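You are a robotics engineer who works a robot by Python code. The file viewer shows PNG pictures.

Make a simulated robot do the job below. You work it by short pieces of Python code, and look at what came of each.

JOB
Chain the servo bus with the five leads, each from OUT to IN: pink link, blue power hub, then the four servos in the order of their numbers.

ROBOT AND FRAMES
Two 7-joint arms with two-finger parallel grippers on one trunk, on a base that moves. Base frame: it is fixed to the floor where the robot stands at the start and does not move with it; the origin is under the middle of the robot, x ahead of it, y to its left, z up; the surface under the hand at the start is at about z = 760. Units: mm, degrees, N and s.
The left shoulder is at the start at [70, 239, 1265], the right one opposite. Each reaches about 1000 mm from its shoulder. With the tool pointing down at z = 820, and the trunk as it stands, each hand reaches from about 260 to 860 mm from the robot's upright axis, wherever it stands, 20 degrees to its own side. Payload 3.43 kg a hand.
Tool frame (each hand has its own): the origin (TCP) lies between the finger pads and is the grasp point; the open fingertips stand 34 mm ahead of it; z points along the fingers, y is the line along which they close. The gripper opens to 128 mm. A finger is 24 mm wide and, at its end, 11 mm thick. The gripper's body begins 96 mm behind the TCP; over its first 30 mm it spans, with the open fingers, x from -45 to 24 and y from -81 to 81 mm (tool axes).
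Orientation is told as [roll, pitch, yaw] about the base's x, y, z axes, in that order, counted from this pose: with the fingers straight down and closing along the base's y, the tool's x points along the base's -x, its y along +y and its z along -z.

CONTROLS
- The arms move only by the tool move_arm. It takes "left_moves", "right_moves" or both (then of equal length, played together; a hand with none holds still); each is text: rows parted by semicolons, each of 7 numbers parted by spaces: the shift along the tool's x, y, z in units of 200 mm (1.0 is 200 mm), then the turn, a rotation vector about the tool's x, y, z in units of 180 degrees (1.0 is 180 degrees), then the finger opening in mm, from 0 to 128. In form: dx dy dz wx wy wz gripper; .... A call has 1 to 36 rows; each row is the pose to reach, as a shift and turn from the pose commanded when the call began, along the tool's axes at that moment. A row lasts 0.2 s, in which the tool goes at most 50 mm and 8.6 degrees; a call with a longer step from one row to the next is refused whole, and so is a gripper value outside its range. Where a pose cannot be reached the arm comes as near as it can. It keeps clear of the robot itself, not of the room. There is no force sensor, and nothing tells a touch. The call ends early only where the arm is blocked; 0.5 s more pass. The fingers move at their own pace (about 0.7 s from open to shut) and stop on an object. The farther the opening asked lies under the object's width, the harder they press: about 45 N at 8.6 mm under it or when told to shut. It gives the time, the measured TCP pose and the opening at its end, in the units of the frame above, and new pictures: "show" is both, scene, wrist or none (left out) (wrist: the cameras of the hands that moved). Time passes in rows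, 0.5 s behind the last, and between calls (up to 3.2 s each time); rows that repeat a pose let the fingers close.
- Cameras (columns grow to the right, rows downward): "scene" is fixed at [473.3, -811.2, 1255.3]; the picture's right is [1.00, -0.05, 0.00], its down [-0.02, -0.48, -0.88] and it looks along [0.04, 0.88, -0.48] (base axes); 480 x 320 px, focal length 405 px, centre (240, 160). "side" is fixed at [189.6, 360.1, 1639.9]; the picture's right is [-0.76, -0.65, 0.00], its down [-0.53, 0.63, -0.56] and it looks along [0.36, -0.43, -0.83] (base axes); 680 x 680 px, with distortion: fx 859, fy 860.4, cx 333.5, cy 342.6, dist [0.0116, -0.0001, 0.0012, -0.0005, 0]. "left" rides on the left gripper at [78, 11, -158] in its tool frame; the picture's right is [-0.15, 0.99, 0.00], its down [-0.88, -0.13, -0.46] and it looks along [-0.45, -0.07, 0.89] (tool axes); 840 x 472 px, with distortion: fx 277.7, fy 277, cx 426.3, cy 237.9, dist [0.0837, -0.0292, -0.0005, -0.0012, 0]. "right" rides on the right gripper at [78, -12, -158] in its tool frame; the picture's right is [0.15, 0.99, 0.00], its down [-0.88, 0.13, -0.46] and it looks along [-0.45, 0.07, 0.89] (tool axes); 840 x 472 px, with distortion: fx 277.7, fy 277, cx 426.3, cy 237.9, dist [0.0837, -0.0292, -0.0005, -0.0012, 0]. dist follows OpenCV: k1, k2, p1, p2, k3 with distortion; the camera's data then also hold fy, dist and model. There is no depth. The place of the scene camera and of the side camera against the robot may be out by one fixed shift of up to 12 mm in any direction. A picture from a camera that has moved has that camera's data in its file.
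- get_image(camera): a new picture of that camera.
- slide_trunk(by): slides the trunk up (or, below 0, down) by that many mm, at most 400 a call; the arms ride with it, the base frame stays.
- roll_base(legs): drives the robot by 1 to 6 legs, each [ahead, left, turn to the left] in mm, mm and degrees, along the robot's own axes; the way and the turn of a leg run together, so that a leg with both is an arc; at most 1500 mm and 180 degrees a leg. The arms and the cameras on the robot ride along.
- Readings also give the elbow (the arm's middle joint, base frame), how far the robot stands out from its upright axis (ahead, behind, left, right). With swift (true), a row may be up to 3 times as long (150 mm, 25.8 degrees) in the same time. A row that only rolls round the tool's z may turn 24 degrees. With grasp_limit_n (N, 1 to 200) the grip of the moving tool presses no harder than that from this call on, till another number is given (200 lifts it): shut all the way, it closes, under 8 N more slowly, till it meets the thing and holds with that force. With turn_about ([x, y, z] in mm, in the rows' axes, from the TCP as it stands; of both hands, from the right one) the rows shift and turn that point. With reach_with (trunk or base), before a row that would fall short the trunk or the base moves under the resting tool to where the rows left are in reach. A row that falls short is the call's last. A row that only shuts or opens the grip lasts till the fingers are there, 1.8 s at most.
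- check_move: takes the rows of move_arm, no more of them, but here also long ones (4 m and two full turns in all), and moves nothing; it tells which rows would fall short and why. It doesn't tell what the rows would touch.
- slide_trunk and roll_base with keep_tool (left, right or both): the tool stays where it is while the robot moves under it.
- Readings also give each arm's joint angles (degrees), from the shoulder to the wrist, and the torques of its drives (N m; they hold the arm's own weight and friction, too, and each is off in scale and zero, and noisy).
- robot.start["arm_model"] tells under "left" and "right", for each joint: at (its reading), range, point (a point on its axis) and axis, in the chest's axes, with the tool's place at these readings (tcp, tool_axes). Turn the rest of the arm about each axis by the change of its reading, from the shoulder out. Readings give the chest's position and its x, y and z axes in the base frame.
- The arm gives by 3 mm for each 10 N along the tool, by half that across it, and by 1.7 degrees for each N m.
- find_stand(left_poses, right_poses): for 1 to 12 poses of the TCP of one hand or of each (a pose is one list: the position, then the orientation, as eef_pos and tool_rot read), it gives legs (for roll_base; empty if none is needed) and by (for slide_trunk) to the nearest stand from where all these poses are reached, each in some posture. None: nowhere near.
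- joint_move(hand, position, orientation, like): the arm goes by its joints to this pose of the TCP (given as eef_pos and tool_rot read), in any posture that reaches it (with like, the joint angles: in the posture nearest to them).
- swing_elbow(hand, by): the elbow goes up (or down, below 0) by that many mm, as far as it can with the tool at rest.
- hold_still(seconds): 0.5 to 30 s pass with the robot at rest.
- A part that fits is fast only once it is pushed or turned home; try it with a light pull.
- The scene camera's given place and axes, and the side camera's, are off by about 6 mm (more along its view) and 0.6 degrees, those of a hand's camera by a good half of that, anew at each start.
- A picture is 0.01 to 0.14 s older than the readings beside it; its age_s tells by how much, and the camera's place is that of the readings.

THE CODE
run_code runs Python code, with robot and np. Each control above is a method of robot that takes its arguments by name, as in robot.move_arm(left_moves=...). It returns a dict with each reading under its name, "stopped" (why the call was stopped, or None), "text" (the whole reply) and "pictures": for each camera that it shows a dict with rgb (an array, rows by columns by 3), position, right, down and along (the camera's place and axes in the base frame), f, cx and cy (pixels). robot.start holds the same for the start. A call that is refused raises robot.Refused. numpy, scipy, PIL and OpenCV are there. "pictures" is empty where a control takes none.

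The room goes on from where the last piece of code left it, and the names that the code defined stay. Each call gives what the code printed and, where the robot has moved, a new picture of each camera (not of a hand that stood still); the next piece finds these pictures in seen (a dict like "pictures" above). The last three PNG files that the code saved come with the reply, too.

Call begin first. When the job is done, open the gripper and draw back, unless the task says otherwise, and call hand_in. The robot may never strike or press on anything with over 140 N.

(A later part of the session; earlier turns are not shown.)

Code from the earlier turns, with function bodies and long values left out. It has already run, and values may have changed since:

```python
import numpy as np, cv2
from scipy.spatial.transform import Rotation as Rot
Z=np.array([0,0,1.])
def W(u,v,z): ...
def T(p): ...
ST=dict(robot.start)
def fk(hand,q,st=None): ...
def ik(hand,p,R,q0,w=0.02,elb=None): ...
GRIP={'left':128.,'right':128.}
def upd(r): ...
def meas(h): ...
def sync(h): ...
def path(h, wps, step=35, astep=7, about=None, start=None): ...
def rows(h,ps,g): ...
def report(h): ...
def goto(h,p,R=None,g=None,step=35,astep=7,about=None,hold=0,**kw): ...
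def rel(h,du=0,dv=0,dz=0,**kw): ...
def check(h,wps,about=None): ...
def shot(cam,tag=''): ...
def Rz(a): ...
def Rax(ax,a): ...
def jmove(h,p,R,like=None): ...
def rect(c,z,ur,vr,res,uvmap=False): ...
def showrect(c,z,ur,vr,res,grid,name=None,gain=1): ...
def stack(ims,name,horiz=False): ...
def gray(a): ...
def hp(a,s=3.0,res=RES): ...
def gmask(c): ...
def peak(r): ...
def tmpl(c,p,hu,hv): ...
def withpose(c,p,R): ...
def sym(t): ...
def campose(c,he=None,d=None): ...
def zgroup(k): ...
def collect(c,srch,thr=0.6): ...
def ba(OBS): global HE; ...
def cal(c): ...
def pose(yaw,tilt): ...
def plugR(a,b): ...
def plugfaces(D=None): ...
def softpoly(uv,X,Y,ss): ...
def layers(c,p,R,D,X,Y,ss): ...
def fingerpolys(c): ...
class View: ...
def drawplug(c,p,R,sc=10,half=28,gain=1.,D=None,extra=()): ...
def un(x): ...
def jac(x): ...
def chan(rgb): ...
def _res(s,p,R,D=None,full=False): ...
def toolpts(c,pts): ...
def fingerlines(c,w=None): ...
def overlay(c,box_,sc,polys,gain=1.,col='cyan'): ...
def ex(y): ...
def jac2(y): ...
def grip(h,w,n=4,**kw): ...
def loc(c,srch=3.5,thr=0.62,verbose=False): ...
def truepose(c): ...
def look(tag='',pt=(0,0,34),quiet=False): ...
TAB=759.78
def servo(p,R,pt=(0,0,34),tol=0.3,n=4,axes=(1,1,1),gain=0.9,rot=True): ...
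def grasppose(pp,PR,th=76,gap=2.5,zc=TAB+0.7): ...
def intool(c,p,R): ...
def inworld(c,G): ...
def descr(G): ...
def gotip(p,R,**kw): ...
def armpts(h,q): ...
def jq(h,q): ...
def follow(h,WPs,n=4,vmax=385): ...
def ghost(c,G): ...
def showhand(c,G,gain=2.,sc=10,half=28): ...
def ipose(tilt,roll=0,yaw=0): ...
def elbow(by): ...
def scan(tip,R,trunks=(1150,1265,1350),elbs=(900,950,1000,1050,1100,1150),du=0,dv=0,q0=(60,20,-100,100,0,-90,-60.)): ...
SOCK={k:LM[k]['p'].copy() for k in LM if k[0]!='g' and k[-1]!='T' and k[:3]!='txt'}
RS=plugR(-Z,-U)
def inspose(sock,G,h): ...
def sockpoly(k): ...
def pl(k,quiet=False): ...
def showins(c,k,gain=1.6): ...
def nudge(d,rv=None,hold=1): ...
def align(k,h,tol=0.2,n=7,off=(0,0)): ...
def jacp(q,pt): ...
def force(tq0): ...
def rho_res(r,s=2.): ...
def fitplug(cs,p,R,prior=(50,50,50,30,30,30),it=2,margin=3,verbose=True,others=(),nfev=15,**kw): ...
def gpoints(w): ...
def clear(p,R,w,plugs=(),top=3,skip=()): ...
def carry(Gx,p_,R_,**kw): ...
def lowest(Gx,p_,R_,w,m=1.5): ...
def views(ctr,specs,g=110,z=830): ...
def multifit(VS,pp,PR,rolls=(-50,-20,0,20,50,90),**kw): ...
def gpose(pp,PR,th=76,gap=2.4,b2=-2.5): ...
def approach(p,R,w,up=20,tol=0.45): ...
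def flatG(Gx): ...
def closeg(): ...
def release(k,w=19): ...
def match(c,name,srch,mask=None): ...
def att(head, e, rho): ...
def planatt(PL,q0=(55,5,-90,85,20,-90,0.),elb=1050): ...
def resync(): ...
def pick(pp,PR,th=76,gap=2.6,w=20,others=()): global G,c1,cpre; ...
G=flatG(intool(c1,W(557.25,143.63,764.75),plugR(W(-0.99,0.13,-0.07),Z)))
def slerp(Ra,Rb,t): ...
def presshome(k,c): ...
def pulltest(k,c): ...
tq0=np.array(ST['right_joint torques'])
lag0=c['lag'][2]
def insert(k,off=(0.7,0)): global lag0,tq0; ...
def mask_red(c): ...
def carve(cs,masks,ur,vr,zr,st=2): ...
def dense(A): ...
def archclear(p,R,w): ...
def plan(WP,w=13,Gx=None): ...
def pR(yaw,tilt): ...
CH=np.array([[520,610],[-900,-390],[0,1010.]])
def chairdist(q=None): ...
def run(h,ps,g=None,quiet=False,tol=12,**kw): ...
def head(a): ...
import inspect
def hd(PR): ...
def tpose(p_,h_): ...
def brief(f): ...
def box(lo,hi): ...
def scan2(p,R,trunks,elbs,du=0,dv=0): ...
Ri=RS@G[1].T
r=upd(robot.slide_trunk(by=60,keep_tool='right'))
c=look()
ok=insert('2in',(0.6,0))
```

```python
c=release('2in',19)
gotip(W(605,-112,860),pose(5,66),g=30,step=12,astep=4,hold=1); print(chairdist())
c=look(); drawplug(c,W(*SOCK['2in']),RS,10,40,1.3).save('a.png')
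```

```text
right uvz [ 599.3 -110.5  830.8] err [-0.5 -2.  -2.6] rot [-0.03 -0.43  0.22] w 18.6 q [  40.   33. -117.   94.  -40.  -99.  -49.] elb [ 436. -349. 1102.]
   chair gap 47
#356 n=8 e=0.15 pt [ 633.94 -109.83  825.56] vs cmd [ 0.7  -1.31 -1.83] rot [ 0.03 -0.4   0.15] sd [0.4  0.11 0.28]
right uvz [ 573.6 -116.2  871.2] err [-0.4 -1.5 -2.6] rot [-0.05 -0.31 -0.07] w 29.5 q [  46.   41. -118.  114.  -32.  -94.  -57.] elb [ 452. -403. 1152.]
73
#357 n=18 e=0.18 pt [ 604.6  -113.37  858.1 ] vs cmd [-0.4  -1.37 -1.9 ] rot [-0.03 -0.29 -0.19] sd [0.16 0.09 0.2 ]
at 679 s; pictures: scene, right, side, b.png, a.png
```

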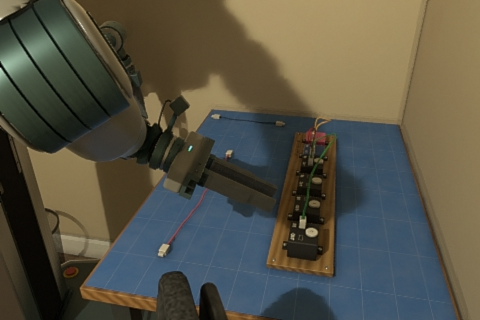

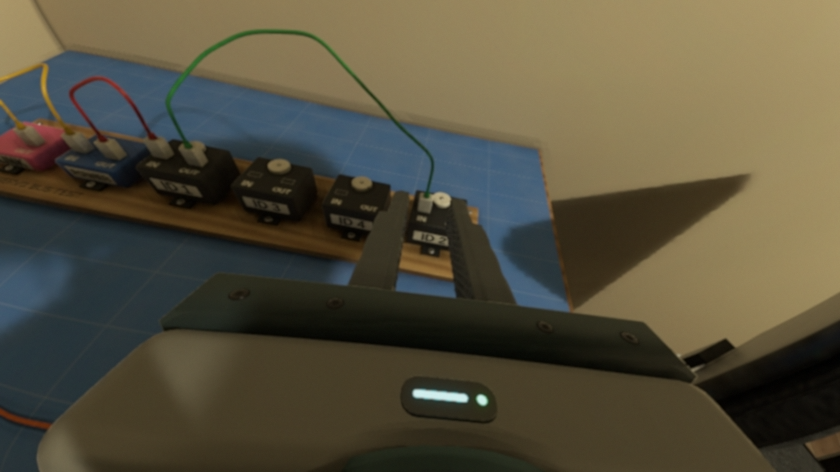

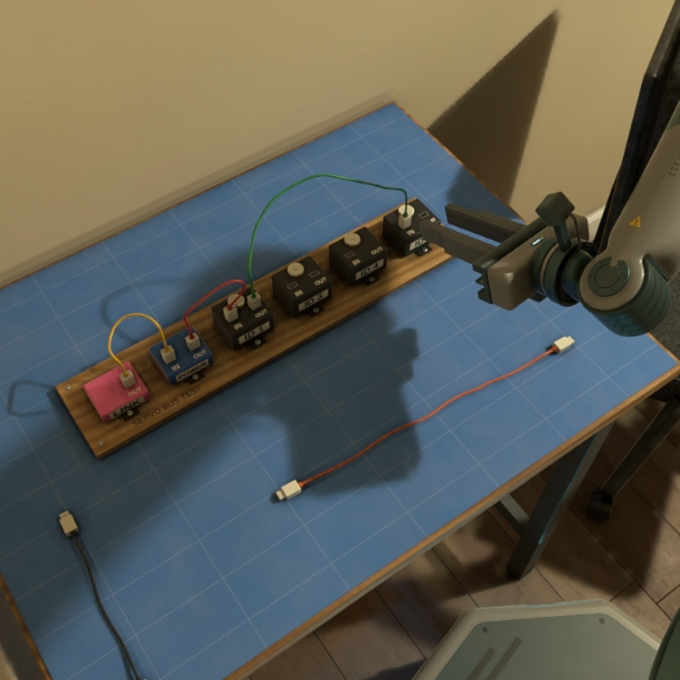

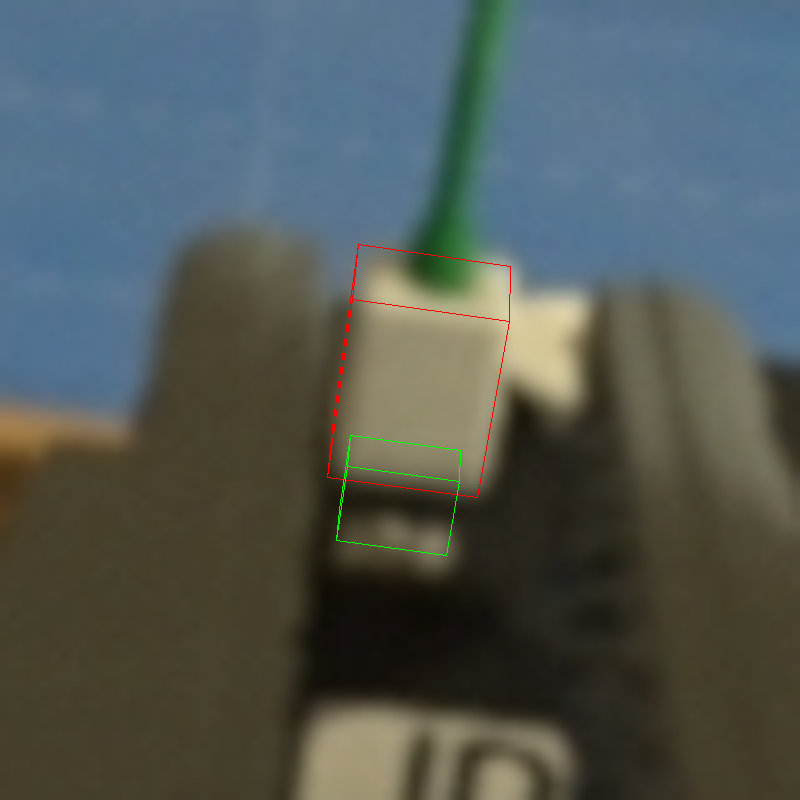

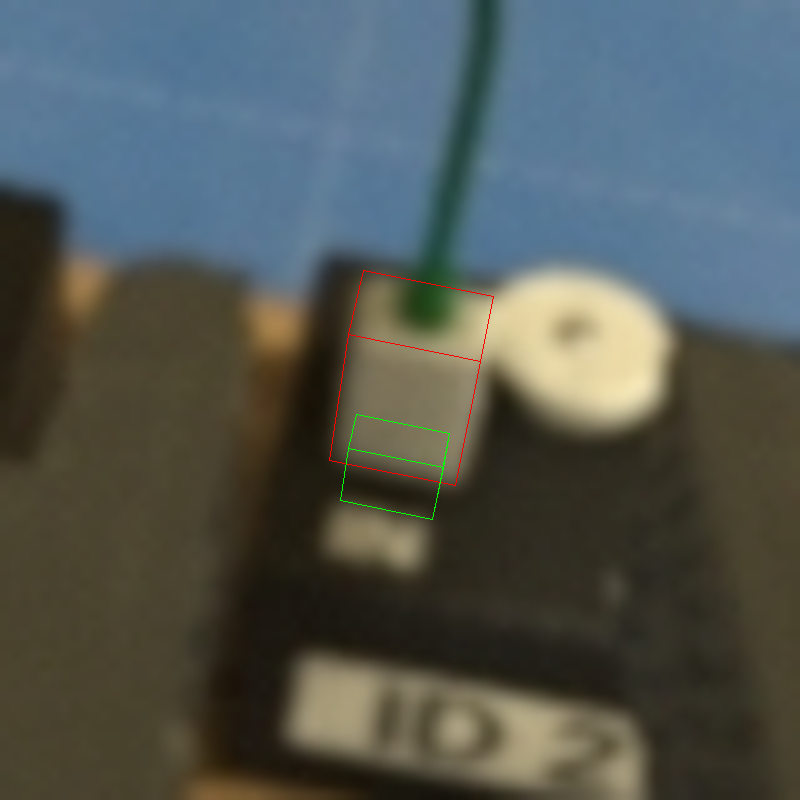

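```python
gotip(W(540,-140,870),pose(10,35),g=50,step=15,astep=5,hold=1); print(chairdist())
VS=views(W(421,-178,765),[(0,18),(35,8),(70,0)],g=70,z=830); print(chairdist())
c=VS[-1]
print([c_['n'] for c_ in VS])
pp=W(421,-182,TAB+4.95); PR=head(-95)
stack([drawplug(c_,pp,PR,6,50,1.5) for c_ in VS],'a.png',True)
```

```text
right uvz [ 517.8 -145.1  895.3] err [-3.  -1.7 -2.6] rot [ 0.13 -0.28 -0.03] w 49.7 q [  57.   53. -117.  131.    1.  -78.  -70.] elb [ 461. -461. 1232.]
136
right uvz [ 418.7 -173.1  860.8] err [-0.8 -2.4 -3.2] rot [-0.01 -0.32 -0.09] w 69.7 q [  69.   51. -127.  129.   40.  -62. -139.] elb [ 496. -445. 1279.]
147
[13, 10, 12]
at 687 s; pictures: scene, right, side, a.png
```

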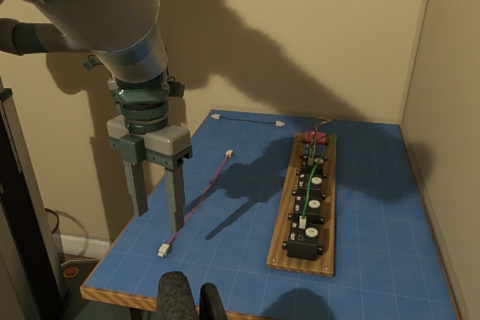

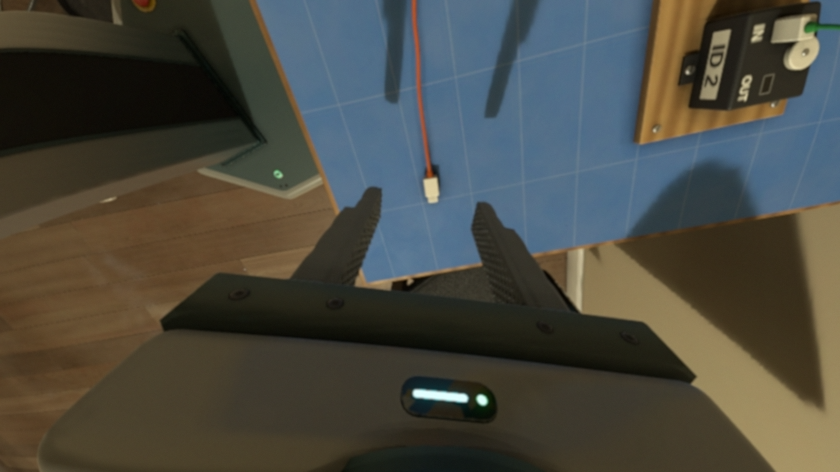

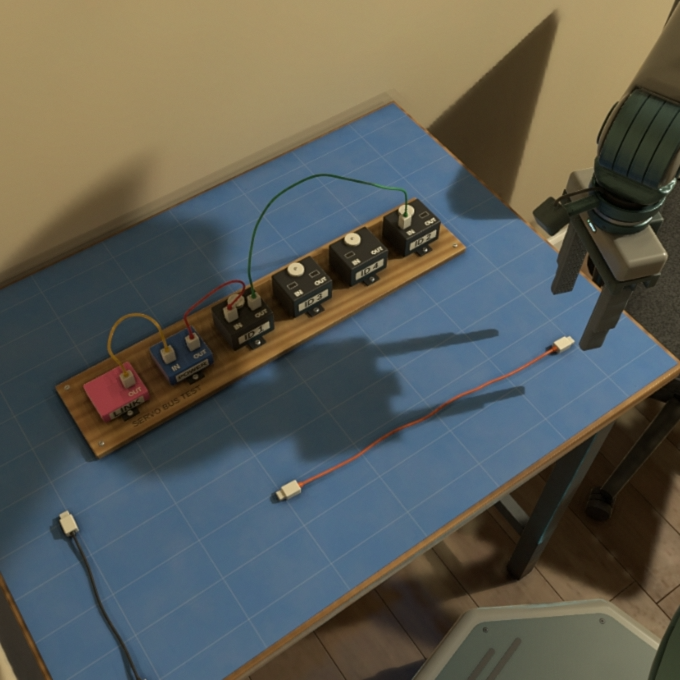

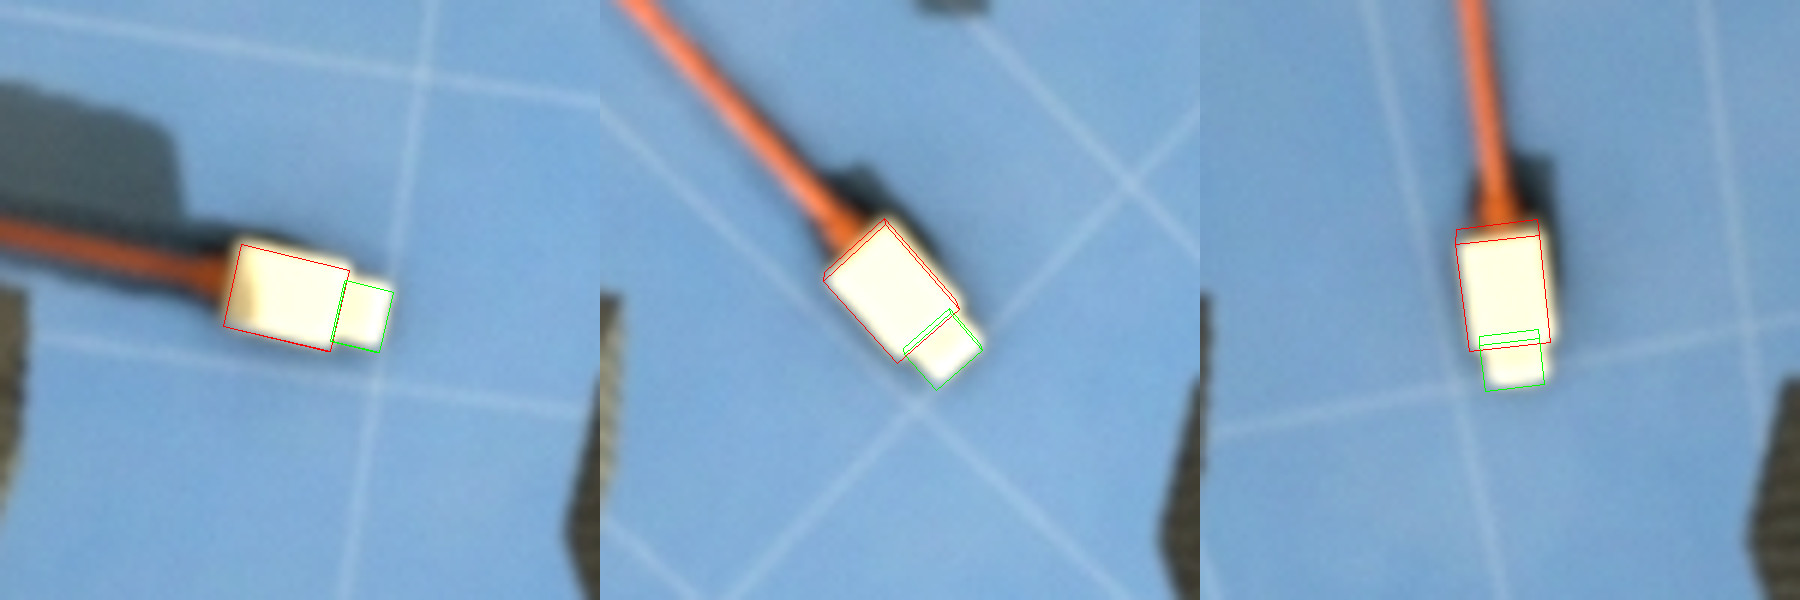

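```python
pp,PR=fitplug(VS,pp,PR,prior=(10,10,10,.01,.01,20),it=3); print(hd(PR))
pz=pp.copy(); pz[2]=TAB+4.95
fitplug(VS,pz,PR,prior=(10,10,.01,.01,.01,20))
for c_ in VS: fitplug([c_],pz,PR,prior=(10,10,.01,.01,.01,20))
p,R=grasppose(pz,PR,76,2.6)
q,er=ik('right',p,R,np.array(ST['right_joint angles'],float)); print(q.round(),er,chairdist(q))
ps=path('right',[(p+Z*60,R),(p,R)],15,5,None)
print(robot.check_move(right_moves=rows('right',ps,GRIP['right']))['text'])
```

```text
plug [ 421.81 -181.96  764.11] a [-0.07 -1.   -0.  ] b [ 0. -0.  1.] rms 1.67 sd [0.05 0.03 0.24 0.01 0.01 0.13]
-94.2028052227572
plug [ 421.84 -181.86  764.73] a [-0.07 -1.   -0.  ] b [ 0. -0.  1.] rms 1.70 sd [0.03 0.02 0.01 0.01 0.01 0.13]
plug [ 421.85 -181.88  764.73] a [-0.08 -1.   -0.  ] b [ 0. -0.  1.] rms 2.17 sd [0.05 0.04 0.01 0.01 0.01 0.24]
plug [ 421.84 -181.88  764.73] a [-0.07 -1.   -0.  ] b [ 0. -0.  1.] rms 1.26 sd [0.06 0.04 0.01 0.01 0.01 0.21]
plug [ 421.86 -181.78  764.73] a [-0.07 -1.   -0.  ] b [ 0. -0.  1.] rms 1.46 sd [0.07 0.05 0.01 0.01 0.01 0.23]
[  67.   35. -131.  115.   50.  -67. -152.] 0.0037306632029216183 142
every row is in reach
at 687 s; pictures: scene, side
```

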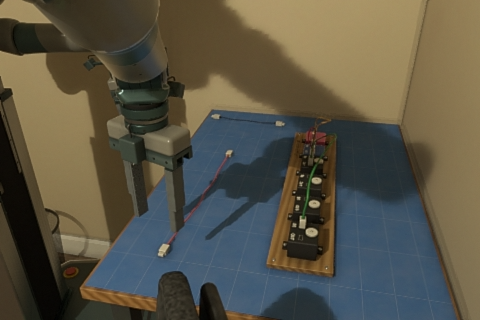

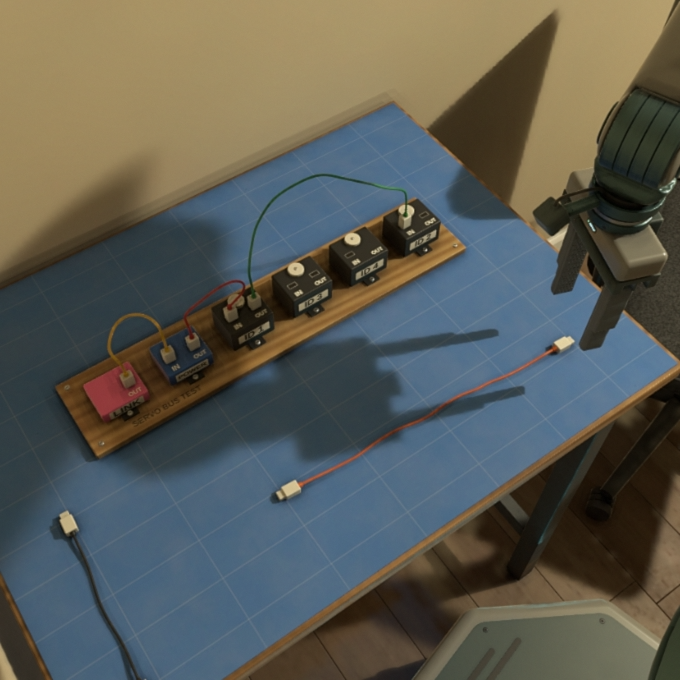

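```python
resync(); pick(pz,PR,th=76,gap=2.6,w=20)
```

```text
[(0.7, 'table'), (3.5, 'plug0'), (137.8, '2'), (138.5, 'board')]
right uvz [ 423.  -154.7  816.5] err [-0.8 -0.   0.7] rot [-0.1   0.01  0.32] w 19.7 q [  69.   35. -131.  118.   50.  -69. -150.] elb [ 539. -343. 1250.]
  servo #362 n=8 err [ 0.11 -0.88  0.14] rot [ 0.12  0.   -0.22]
  servo #363 n=8 err [ 0.26 -0.8   0.18] rot [ 0.11  0.01 -0.22]
  servo #364 n=9 err [ 0.2   0.74 -0.  ] rot [ 0.1   0.03 -0.2 ]
  servo #365 n=10 err [-0.24  0.37 -0.12] rot [ 0.09  0.04 -0.23]
  servo #366 n=7 err [-0.87 -0.47 -3.  ] rot [ 0.12  0.05 -0.26]
  servo #367 n=7 err [ 0.13  0.35 -0.97] rot [ 0.13  0.05 -0.23]
  servo #368 n=6 err [ 0.38  0.33 -0.83] rot [ 0.17  0.04 -0.25]
  servo #369 n=7 err [-0.33 -0.42  0.06] rot [ 0.13  0.05 -0.23]
in hand: pos [-14.59  -0.36  36.22] th 75.88 a_y -0.23 b_y 0.06 C2(a,w,b) [-3.05  0.34  1.52] C1 [-26.32   0.26  -4.34]
right uvz [ 423.2 -159.4  796.8] err [-0.5  0.   1.1] rot [0.11 0.19 0.27] w 12.0 q [  67.   35. -132.  116.   49.  -68. -151.] elb [ 534. -344. 1240.]
#370 n=6 e=0.11 pt [ 422.73 -167.45  763.38] vs cmd [-0.33  0.21  0.71] rot [-0.08  0.14  0.26] sd [0.09 0.08 0.12]
in hand: pos [-14.43   0.    36.23] th 75.91 a_y -0.00 b_y -0.00 C2(a,w,b) [-2.9   0.    1.57] C1 [-26.18   0.    -4.27]
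at 696 s; pictures: scene, right, side, a.png
```

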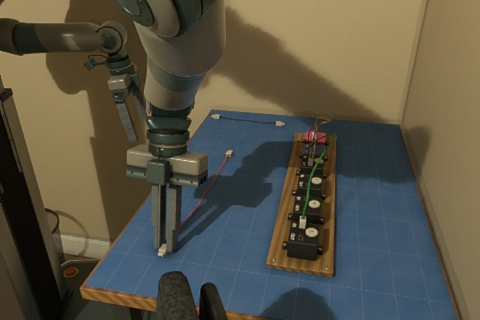

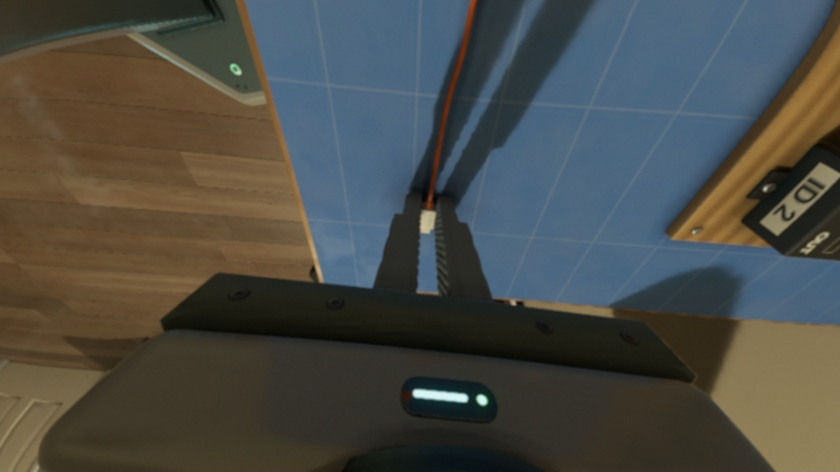

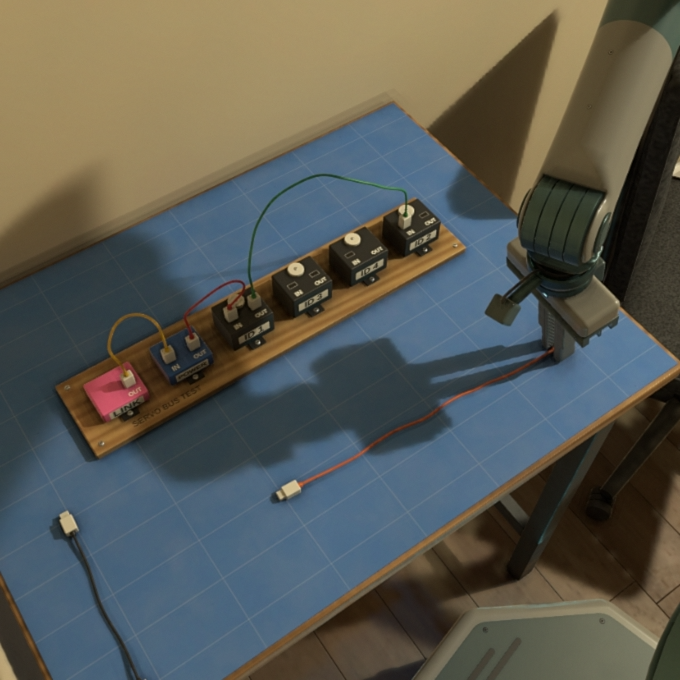

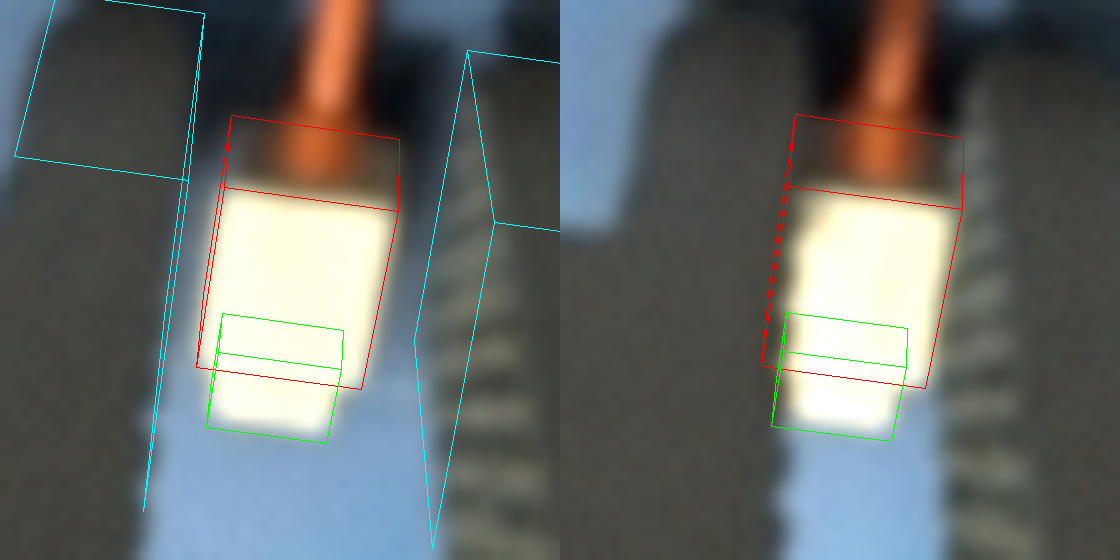

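```python
print(np.degrees(Rot.from_matrix(att(90,90,-90)@RS.T).magnitude()))
WP=[((423,-181,782),att(86,3,0)),((445,-175,795),att(90,5,-20)),((490,-162,812),att(95,15,-45)),((560,-150,832),att(100,40,-65)),((625,-144,840),att(97,68,-82)),((656.3,-140.7,832),RS)]
plan(WP)
q=np.array(ST['right_joint angles'],float)
for P_,R_ in WP:
    Rt=R_@G[1].T; q,er=ik('right',W(*P_)-Rt@G[0],Rt,q); print(q.round(),round(er,2),T(fk('right',q)[2][3]).round(),chairdist(q))
for P_,R_ in WP[:3]:
    carry(G,W(*P_),R_,step=12,astep=4)
c=look(); showhand(c,G,1.6).save('a.png')
```

```text
1.2232380777889905e-14
(423, -181, 782) (9.7, 'table') arch 264.3
(445, -175, 795) (21.4, 'table') arch 277.6
(490, -162, 812) (30.7, 'table') arch 301.7
(560, -150, 832) (44.8, 'table') arch 265.6
(625, -144, 840) (34.4, '2') arch 248.2
(656.3, -140.7, 832) (13.9, '2in') arch 208.1
[  69.   38. -131.  118.   48.  -66. -152.] 0.0 [ 531. -362. 1253.] 148
[  63.   36. -132.  126.   23.  -83. -137.] 0.01 [ 517. -358. 1219.] 127
[  56.   37. -136.  125.   -9.  -96. -125.] 0.0 [ 491. -371. 1184.] 92
[  54.   43. -137.  116.  -36.  -89. -101.] 0.01 [ 471. -413. 1189.] 91
[  48.   42. -125.  106.  -41.  -91.  -71.] 0.0 [ 455. -407. 1162.] 73
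[  43.   39. -115.  100.  -37.  -93.  -51.] 0.0 [ 442. -391. 1135.] 62
right uvz [ 424.8 -160.   818. ] err [ 0.3 -0.   3.2] rot [-0.2   0.11  0.09] w 12.0 q [  69.   38. -132.  119.   48.  -67. -151.] elb [ 534. -363. 1254.]
right uvz [ 433.7 -155.1  827.7] err [-0.5 -0.3  1.1] rot [ 0.13 -0.17  0.06] w 12.0 q [  62.   38. -131.  126.   21.  -85. -138.] elb [ 514. -365. 1214.]
right uvz [ 464.4 -149.4  839.8] err [-1.9 -1.6  0.3] rot [ 0.03 -0.03  0.06] w 12.0 q [  48.   42. -125.  126.  -14.  -95. -134.] elb [ 459. -411. 1166.]
#371 n=8 e=0.11 pt [ 488.93 -147.84  815.92] vs cmd [-0.77 -0.16  1.08] rot [ 0.06 -0.11 -0.08] sd [0.09 0.11 0.16]
at 700 s; pictures: scene, right, side, a.png
```

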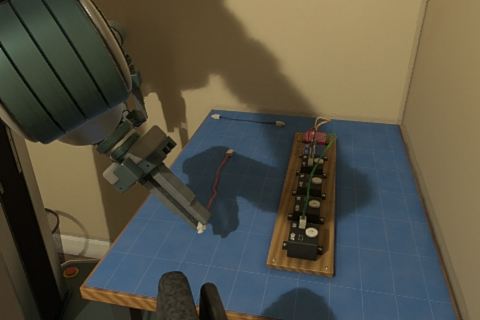

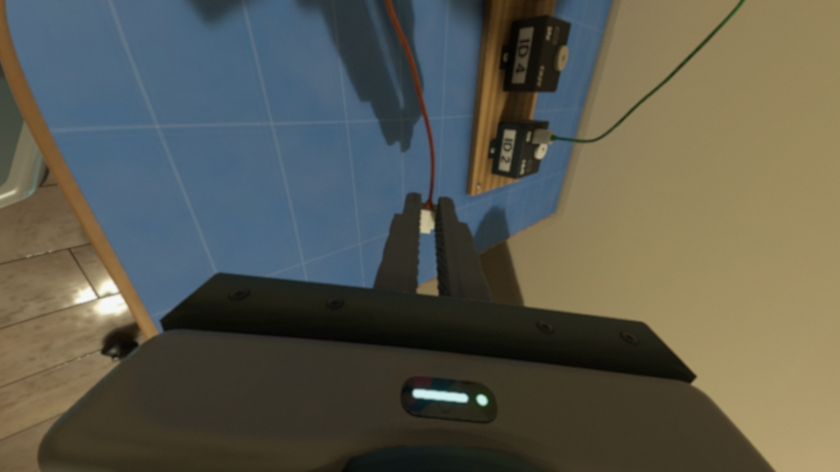

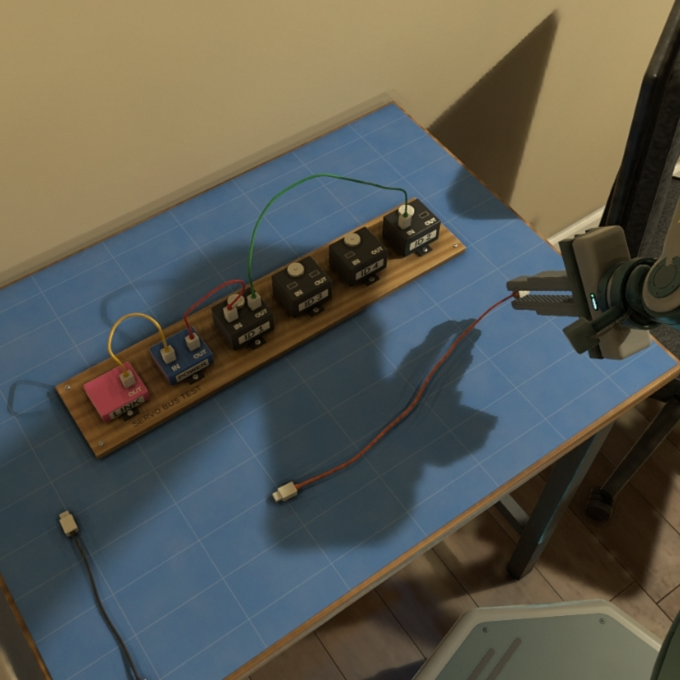

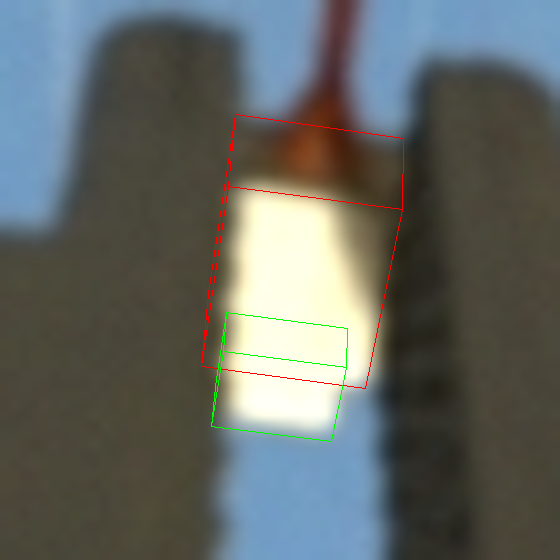

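```python
elbow(20); resync()
for P_,R_ in WP[3:]:
    carry(G,W(*P_),R_,step=12,astep=4,hold=1); print('chair',chairdist())
c=look(); showhand(c,G,1.6).save('a.png')
```

```text
chest axes: [[1.0, -0.0029, -0.0016], [0.0029, 1.0, 0.0003], [0.0016, -0.0003, 1.0]]
right uvz [ 466.1 -148.4  840.2] err [-0.2 -0.6  0.7] rot [ 0.03 -0.03  0.06] w 12.0 q [  54.   38. -134.  126.  -11.  -97. -127.] elb [ 486. -381. 1177.]
right uvz [ 529.8 -147.4  856.4] err [-0.4 -1.1 -0.5] rot [-0.06  0.49  0.38] w 12.0 q [  44.   49. -122.  117.  -40.  -82. -110.] elb [ 431. -452. 1174.]
chair 102
right uvz [ 593.5 -142.7  862.3] err [ 0.1  0.7 -0.5] rot [-0.09  0.16  0.02] w 12.0 q [  38.   46. -110.  106.  -47.  -84.  -79.] elb [ 412. -438. 1141.]
chair 85
right uvz [ 624.3 -140.8  854.8] err [-0.3 -0.1 -0. ] rot [-0.27  0.21  0.15] w 12.0 q [  34.   42. -100.  100.  -44.  -87.  -58.] elb [ 402. -414. 1112.]
chair 74
#373 n=9 e=0.12 pt [ 657.57 -139.79  846.31] vs cmd [-0.08  0.91 -0.23] rot [-0.24  0.25  0.08] sd [0.34 0.12 0.33]
at 709 s; pictures: scene, right, side, a.png
```

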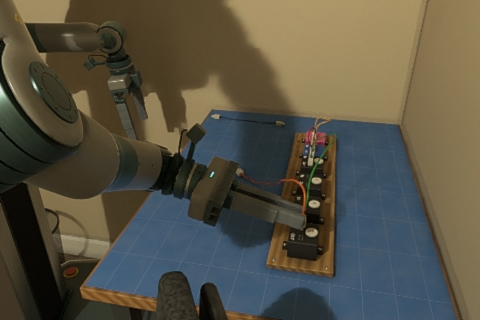

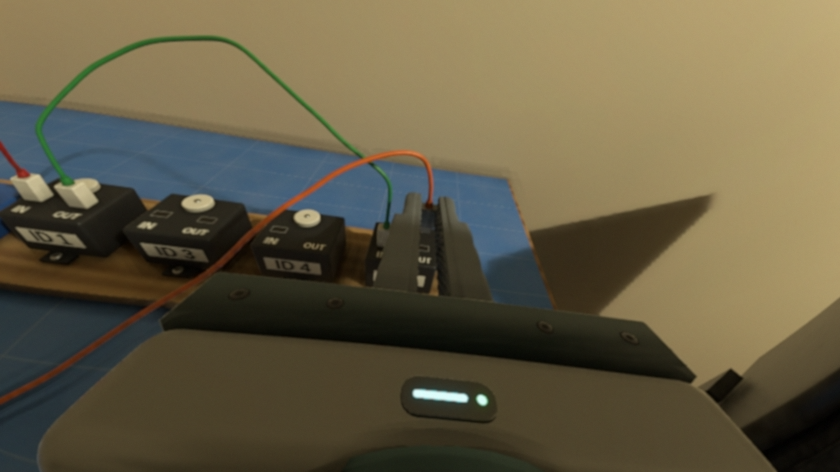

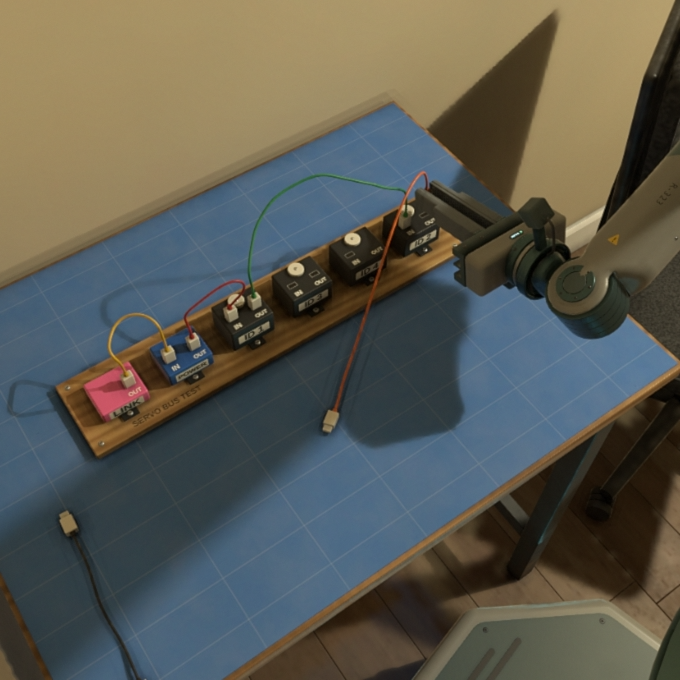

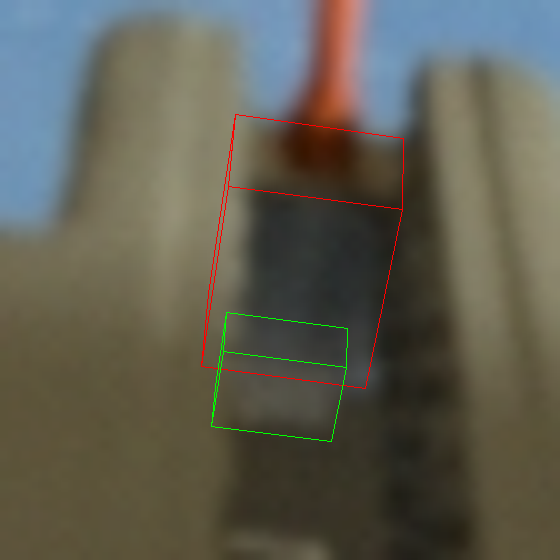

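```python
Ri=RS@G[1].T; pi=W(*SOCK['2out'])-Ri@G[0]
print(clear(pi,Ri,12,top=4), clear(pi,Ri,19,top=4))
ok=insert('2out',(0.6,0)); print(ok, chairdist())
```

```text
[(2.9, '2'), (7.0, '2horn'), (8.5, '2in'), (34.0, '2tab')] [(2.9, '2'), (5.0, '2in'), (7.0, '2horn'), (34.0, '2tab')]
right uvz [ 624.9 -140.2  842.2] err [-0.3  0.5 -0.7] rot [-0.24  0.01  0.14] w 12.0 q [  33.   41. -100.   98.  -44.  -86.  -57.] elb [ 399. -408. 1111.]
 #374 n=9 nose du,dv  0.82  0.08  shoulder h 14.53 rot [-0.25  0.12  0.04] lag [0.24 0.11 0.53] tq [16.68, 8.49, 5.98, 4.36, -0.55, -0.14, 0.32] 12.0
 #375 n=9 nose du,dv  0.58  0.71  shoulder h 10.79 rot [-0.3   0.16  0.04] lag [0.14 0.8  0.17] tq [16.26, 8.29, 5.28, 5.16, -0.76, 0.01, 0.41] 12.0
 #376 n=8 nose du,dv  0.32  0.37  shoulder h 10.12 rot [-0.24  0.16  0.14] lag [-0.13  0.88 -0.21] tq [16.85, 9.78, 5.27, 5.6, -0.86, -0.14, 0.33] 12.0
 #377 n=9 nose du,dv -0.01  0.22  shoulder h 10.20 rot [-0.29  0.33  0.1 ] lag [-0.61  0.95 -0.23] tq [17.36, 9.27, 5.89, 5.75, -0.8, -0.15, 0.39] 12.0
 #378 n=9 nose du,dv  0.64 -0.15  shoulder h 10.10 rot [-0.29  0.21  0.09] lag [-0.34  0.72 -0.39] tq [18.14, 9.89, 6.45, 4.99, -0.66, -0.13, 0.4] 12.0
  #381 n=7 du -0.06 dv -0.12 h  7.46 lag  0.8 Fz   0.1 w 12.0
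  #382 n=8 du -0.03 dv -0.11 h  6.10 lag  0.6 Fz   1.2 w 12.0
  #383 n=8 du -0.22 dv -0.14 h  5.71 lag  1.4 Fz   3.3 w 12.0
  #384 n=8 du -0.33 dv -0.18 h  5.45 lag  2.3 Fz   4.8 w 12.0
  #385 n=7 du -0.14 dv -0.21 h  4.64 lag  2.7 Fz   4.9 w 12.0
  #386 n=8 du -0.17 dv -0.12 h  3.91 lag  3.2 Fz   7.5 w 12.0
  #387 n=8 du -0.19 dv -0.15 h  3.62 lag  4.1 Fz   7.7 w 12.0
  #388 n=8 du -0.29 dv  0.07 h  1.57 lag  3.3 Fz   6.6 w 12.0
  #389 n=8 du -0.48 dv -0.05 h  0.16 lag  3.1 Fz   7.6 w 12.0
  #390 n=7 du -0.20 dv  0.06 h -0.13 lag  4.0 Fz   7.2 w 12.0
  #391 n=8 du -0.43 dv  0.01 h -0.02 lag  5.3 Fz  10.4 w 12.0
  #392 n=7 du  0.19 dv  0.24 h -0.46 lag  6.0 Fz  14.5 w 12.0
  #393 n=7 du  0.07 dv  0.18 h -0.47 lag  7.2 Fz  16.9 w 12.0
  pull: h -0.05 (was -0.47) Fz -2.6
  press again: h -0.44 Fz 8.7
  rest: h -0.39 Fz 1.9
False 67
at 723 s; pictures: scene, right, side, a.png
```

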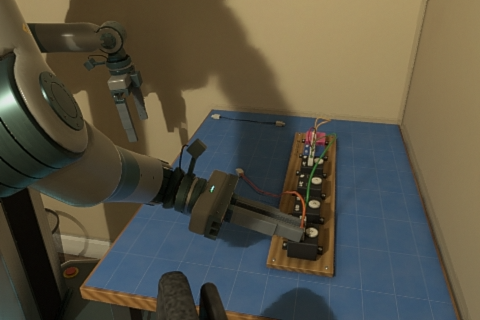

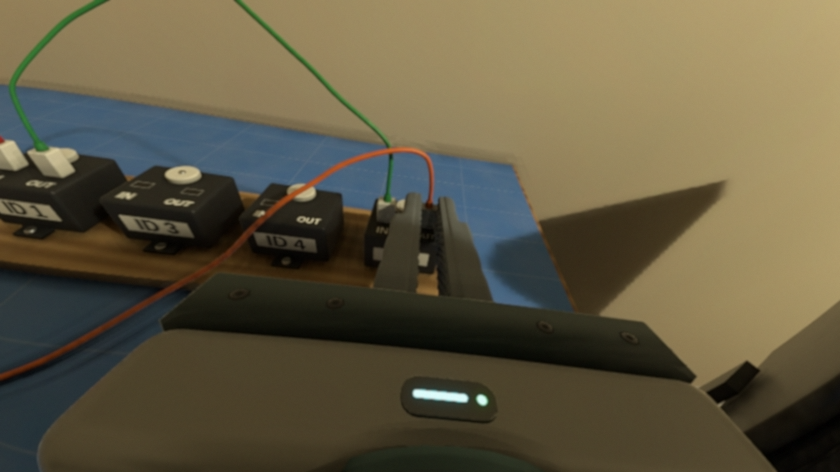

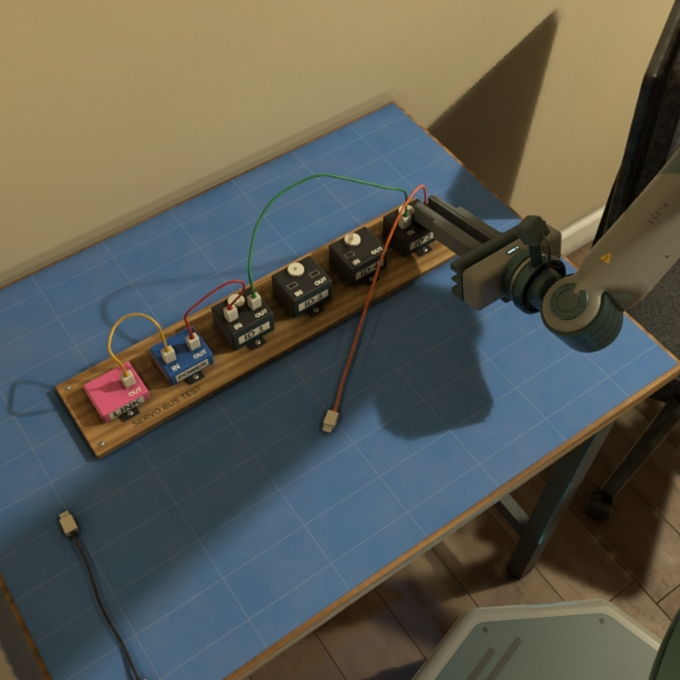

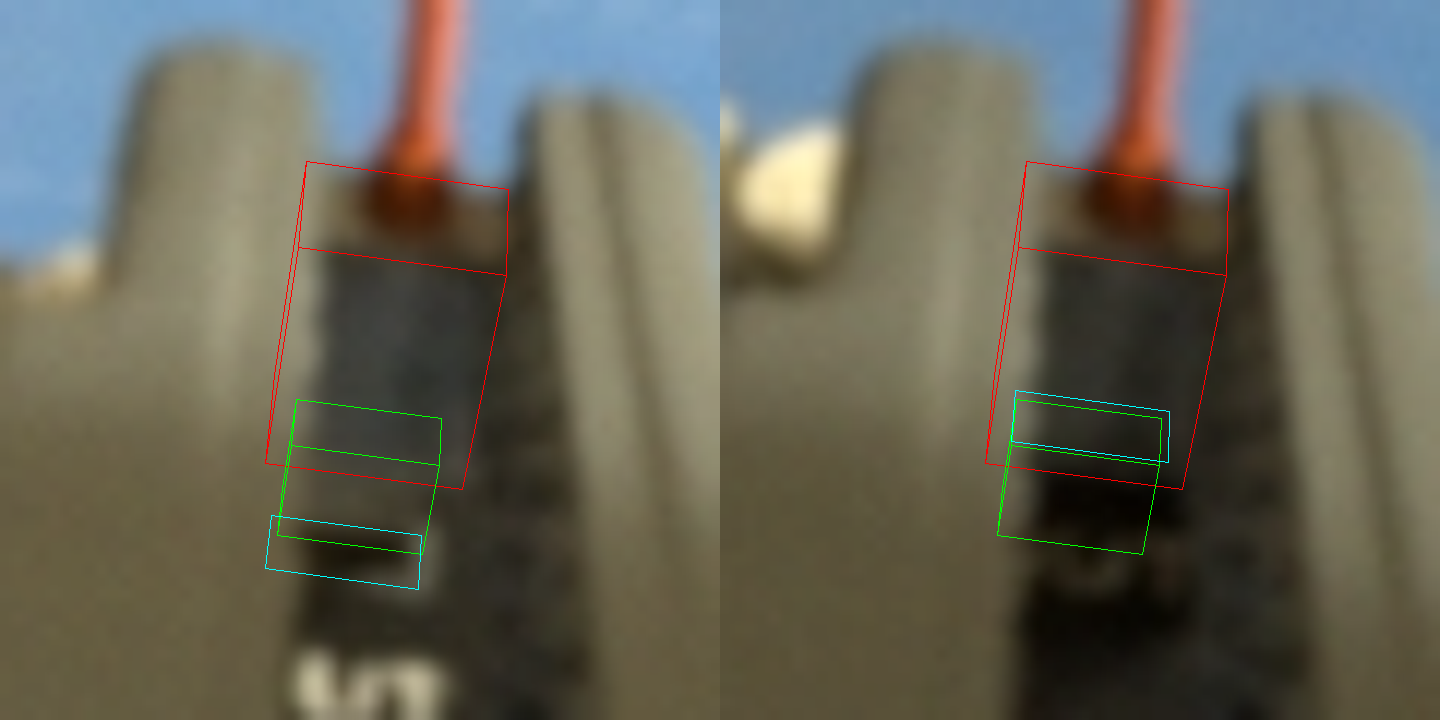

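```python
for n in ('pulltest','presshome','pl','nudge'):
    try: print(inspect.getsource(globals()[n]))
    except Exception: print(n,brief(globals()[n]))
```

```text
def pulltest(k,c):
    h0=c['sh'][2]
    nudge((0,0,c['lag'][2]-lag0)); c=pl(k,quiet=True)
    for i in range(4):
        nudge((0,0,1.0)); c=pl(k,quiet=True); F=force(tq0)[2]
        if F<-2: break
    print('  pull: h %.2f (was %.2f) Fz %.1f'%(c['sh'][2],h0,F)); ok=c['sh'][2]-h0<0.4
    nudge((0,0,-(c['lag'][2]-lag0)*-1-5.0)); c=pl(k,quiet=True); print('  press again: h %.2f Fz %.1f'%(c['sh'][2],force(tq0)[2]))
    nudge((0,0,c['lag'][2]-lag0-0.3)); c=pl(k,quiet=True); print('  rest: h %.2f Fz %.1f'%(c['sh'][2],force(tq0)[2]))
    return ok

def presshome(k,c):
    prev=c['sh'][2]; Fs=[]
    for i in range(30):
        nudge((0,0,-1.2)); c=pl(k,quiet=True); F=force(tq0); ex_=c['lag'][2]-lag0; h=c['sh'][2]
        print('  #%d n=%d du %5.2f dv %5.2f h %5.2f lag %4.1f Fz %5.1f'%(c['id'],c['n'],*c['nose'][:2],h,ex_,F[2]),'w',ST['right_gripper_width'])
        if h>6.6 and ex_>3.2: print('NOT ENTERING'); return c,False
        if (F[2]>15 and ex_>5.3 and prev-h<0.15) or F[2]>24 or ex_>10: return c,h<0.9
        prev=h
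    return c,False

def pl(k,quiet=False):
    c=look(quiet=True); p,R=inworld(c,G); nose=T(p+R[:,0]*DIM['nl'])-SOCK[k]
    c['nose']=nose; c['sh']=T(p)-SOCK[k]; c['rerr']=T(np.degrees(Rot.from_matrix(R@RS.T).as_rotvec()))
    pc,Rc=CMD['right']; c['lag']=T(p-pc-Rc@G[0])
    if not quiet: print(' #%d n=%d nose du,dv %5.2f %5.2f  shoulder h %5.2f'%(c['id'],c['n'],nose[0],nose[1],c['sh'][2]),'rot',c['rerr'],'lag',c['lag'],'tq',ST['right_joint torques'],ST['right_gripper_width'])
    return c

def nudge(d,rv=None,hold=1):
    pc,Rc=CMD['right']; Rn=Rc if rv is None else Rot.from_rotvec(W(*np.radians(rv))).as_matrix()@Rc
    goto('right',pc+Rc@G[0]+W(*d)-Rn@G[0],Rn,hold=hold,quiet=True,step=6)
at 723 s; pictures: none, as the robot has not moved
```

```python
k='2out'; c=pl(k)
for i in range(6):
    nudge((0,0,0.8)); c=pl(k,quiet=True); F=force(tq0)[2]
    print('h %.2f lag %.1f Fz %.1f n=%d'%(c['sh'][2],c['lag'][2]-lag0,F,c['n']))
    if F<-3.8 or c['sh'][2]>0.6: break
nudge((0,0,c['lag'][2]-lag0-3)); c=pl(k,quiet=True)
nudge((0,0,-3)); c=pl(k,quiet=True); print('press h %.2f Fz %.1f'%(c['sh'][2],force(tq0)[2]))
nudge((0,0,c['lag'][2]-lag0-0.3)); c=pl(k)
```

```text
#399 n=8 nose du,dv -0.07  0.14  shoulder h -0.33 rot [-0.21 -0.04  0.1 ] lag [-1.06  1.01  0.02] tq [16.78, 9.6, 6.24, 5.41, -0.05, 0.13, 0.4] 12.0
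h -0.25 lag -0.3 Fz 0.5 n=9
h -0.44 lag -1.3 Fz -1.7 n=8
h -0.12 lag -1.8 Fz -5.2 n=9
press h -0.27 Fz 10.6
 #405 n=7 nose du,dv -0.03  0.11  shoulder h -0.33 rot [-0.18  0.16  0.14] lag [-0.99  0.97 -0.15] tq [19.49, 10.91, 7.26, 4.78, -0.79, -0.42, 0.34] 12.0
at 726 s; pictures: scene, side
```

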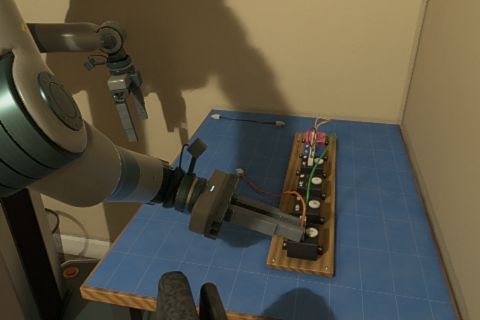

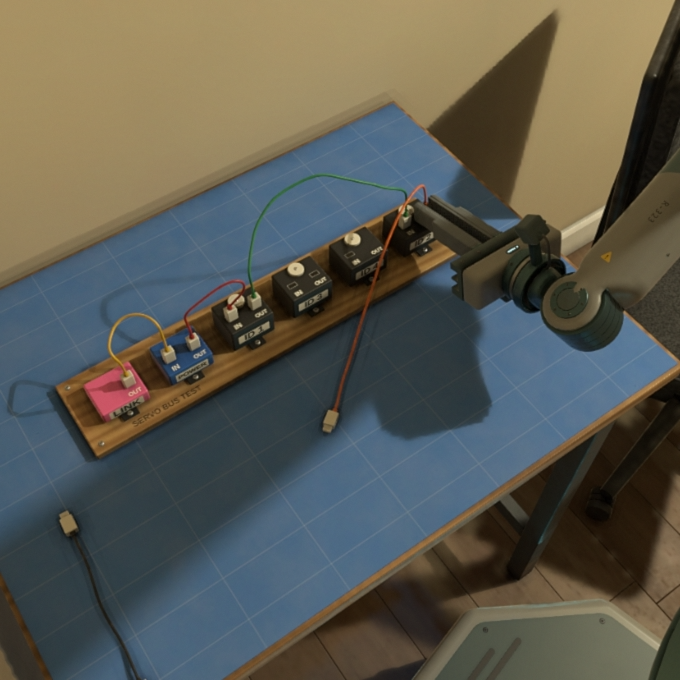

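```python
c=release('2out',18)
gotip(W(590,-145,845),pose(3,68),g=30,step=12,astep=4,hold=1); print(chairdist())
c=look(); drawplug(c,W(*SOCK['2out']),RS,10,40,1.3).save('a.png')
```

```text
right uvz [ 598.1 -141.2  838. ] err [-0.4  0.3  0.5] rot [-0.13  0.51  0.13] w 17.9 q [  31.   41. -101.  100.  -46.  -89.  -57.] elb [ 391. -415. 1101.]
#406 n=9 e=0.16 pt [ 631.68 -140.96  829.62] vs cmd [0.23 0.59 0.37] rot [-0.1   0.61  0.11] sd [0.24 0.13 0.24]
right uvz [ 557.  -145.8  856.3] err [-1.5  0.8 -1.4] rot [-0.2   0.19 -0.15] w 29.9 q [  32.   46. -103.  112.  -41.  -89.  -62.] elb [ 390. -440. 1122.]
89
#407 n=14 e=0.17 pt [ 589.14 -144.33  843.99] vs cmd [-0.86  0.67 -1.01] rot [-0.14  0.2  -0.08] sd [0.2  0.09 0.23]
at 730 s; pictures: scene, right, side, b.png, a.png
```

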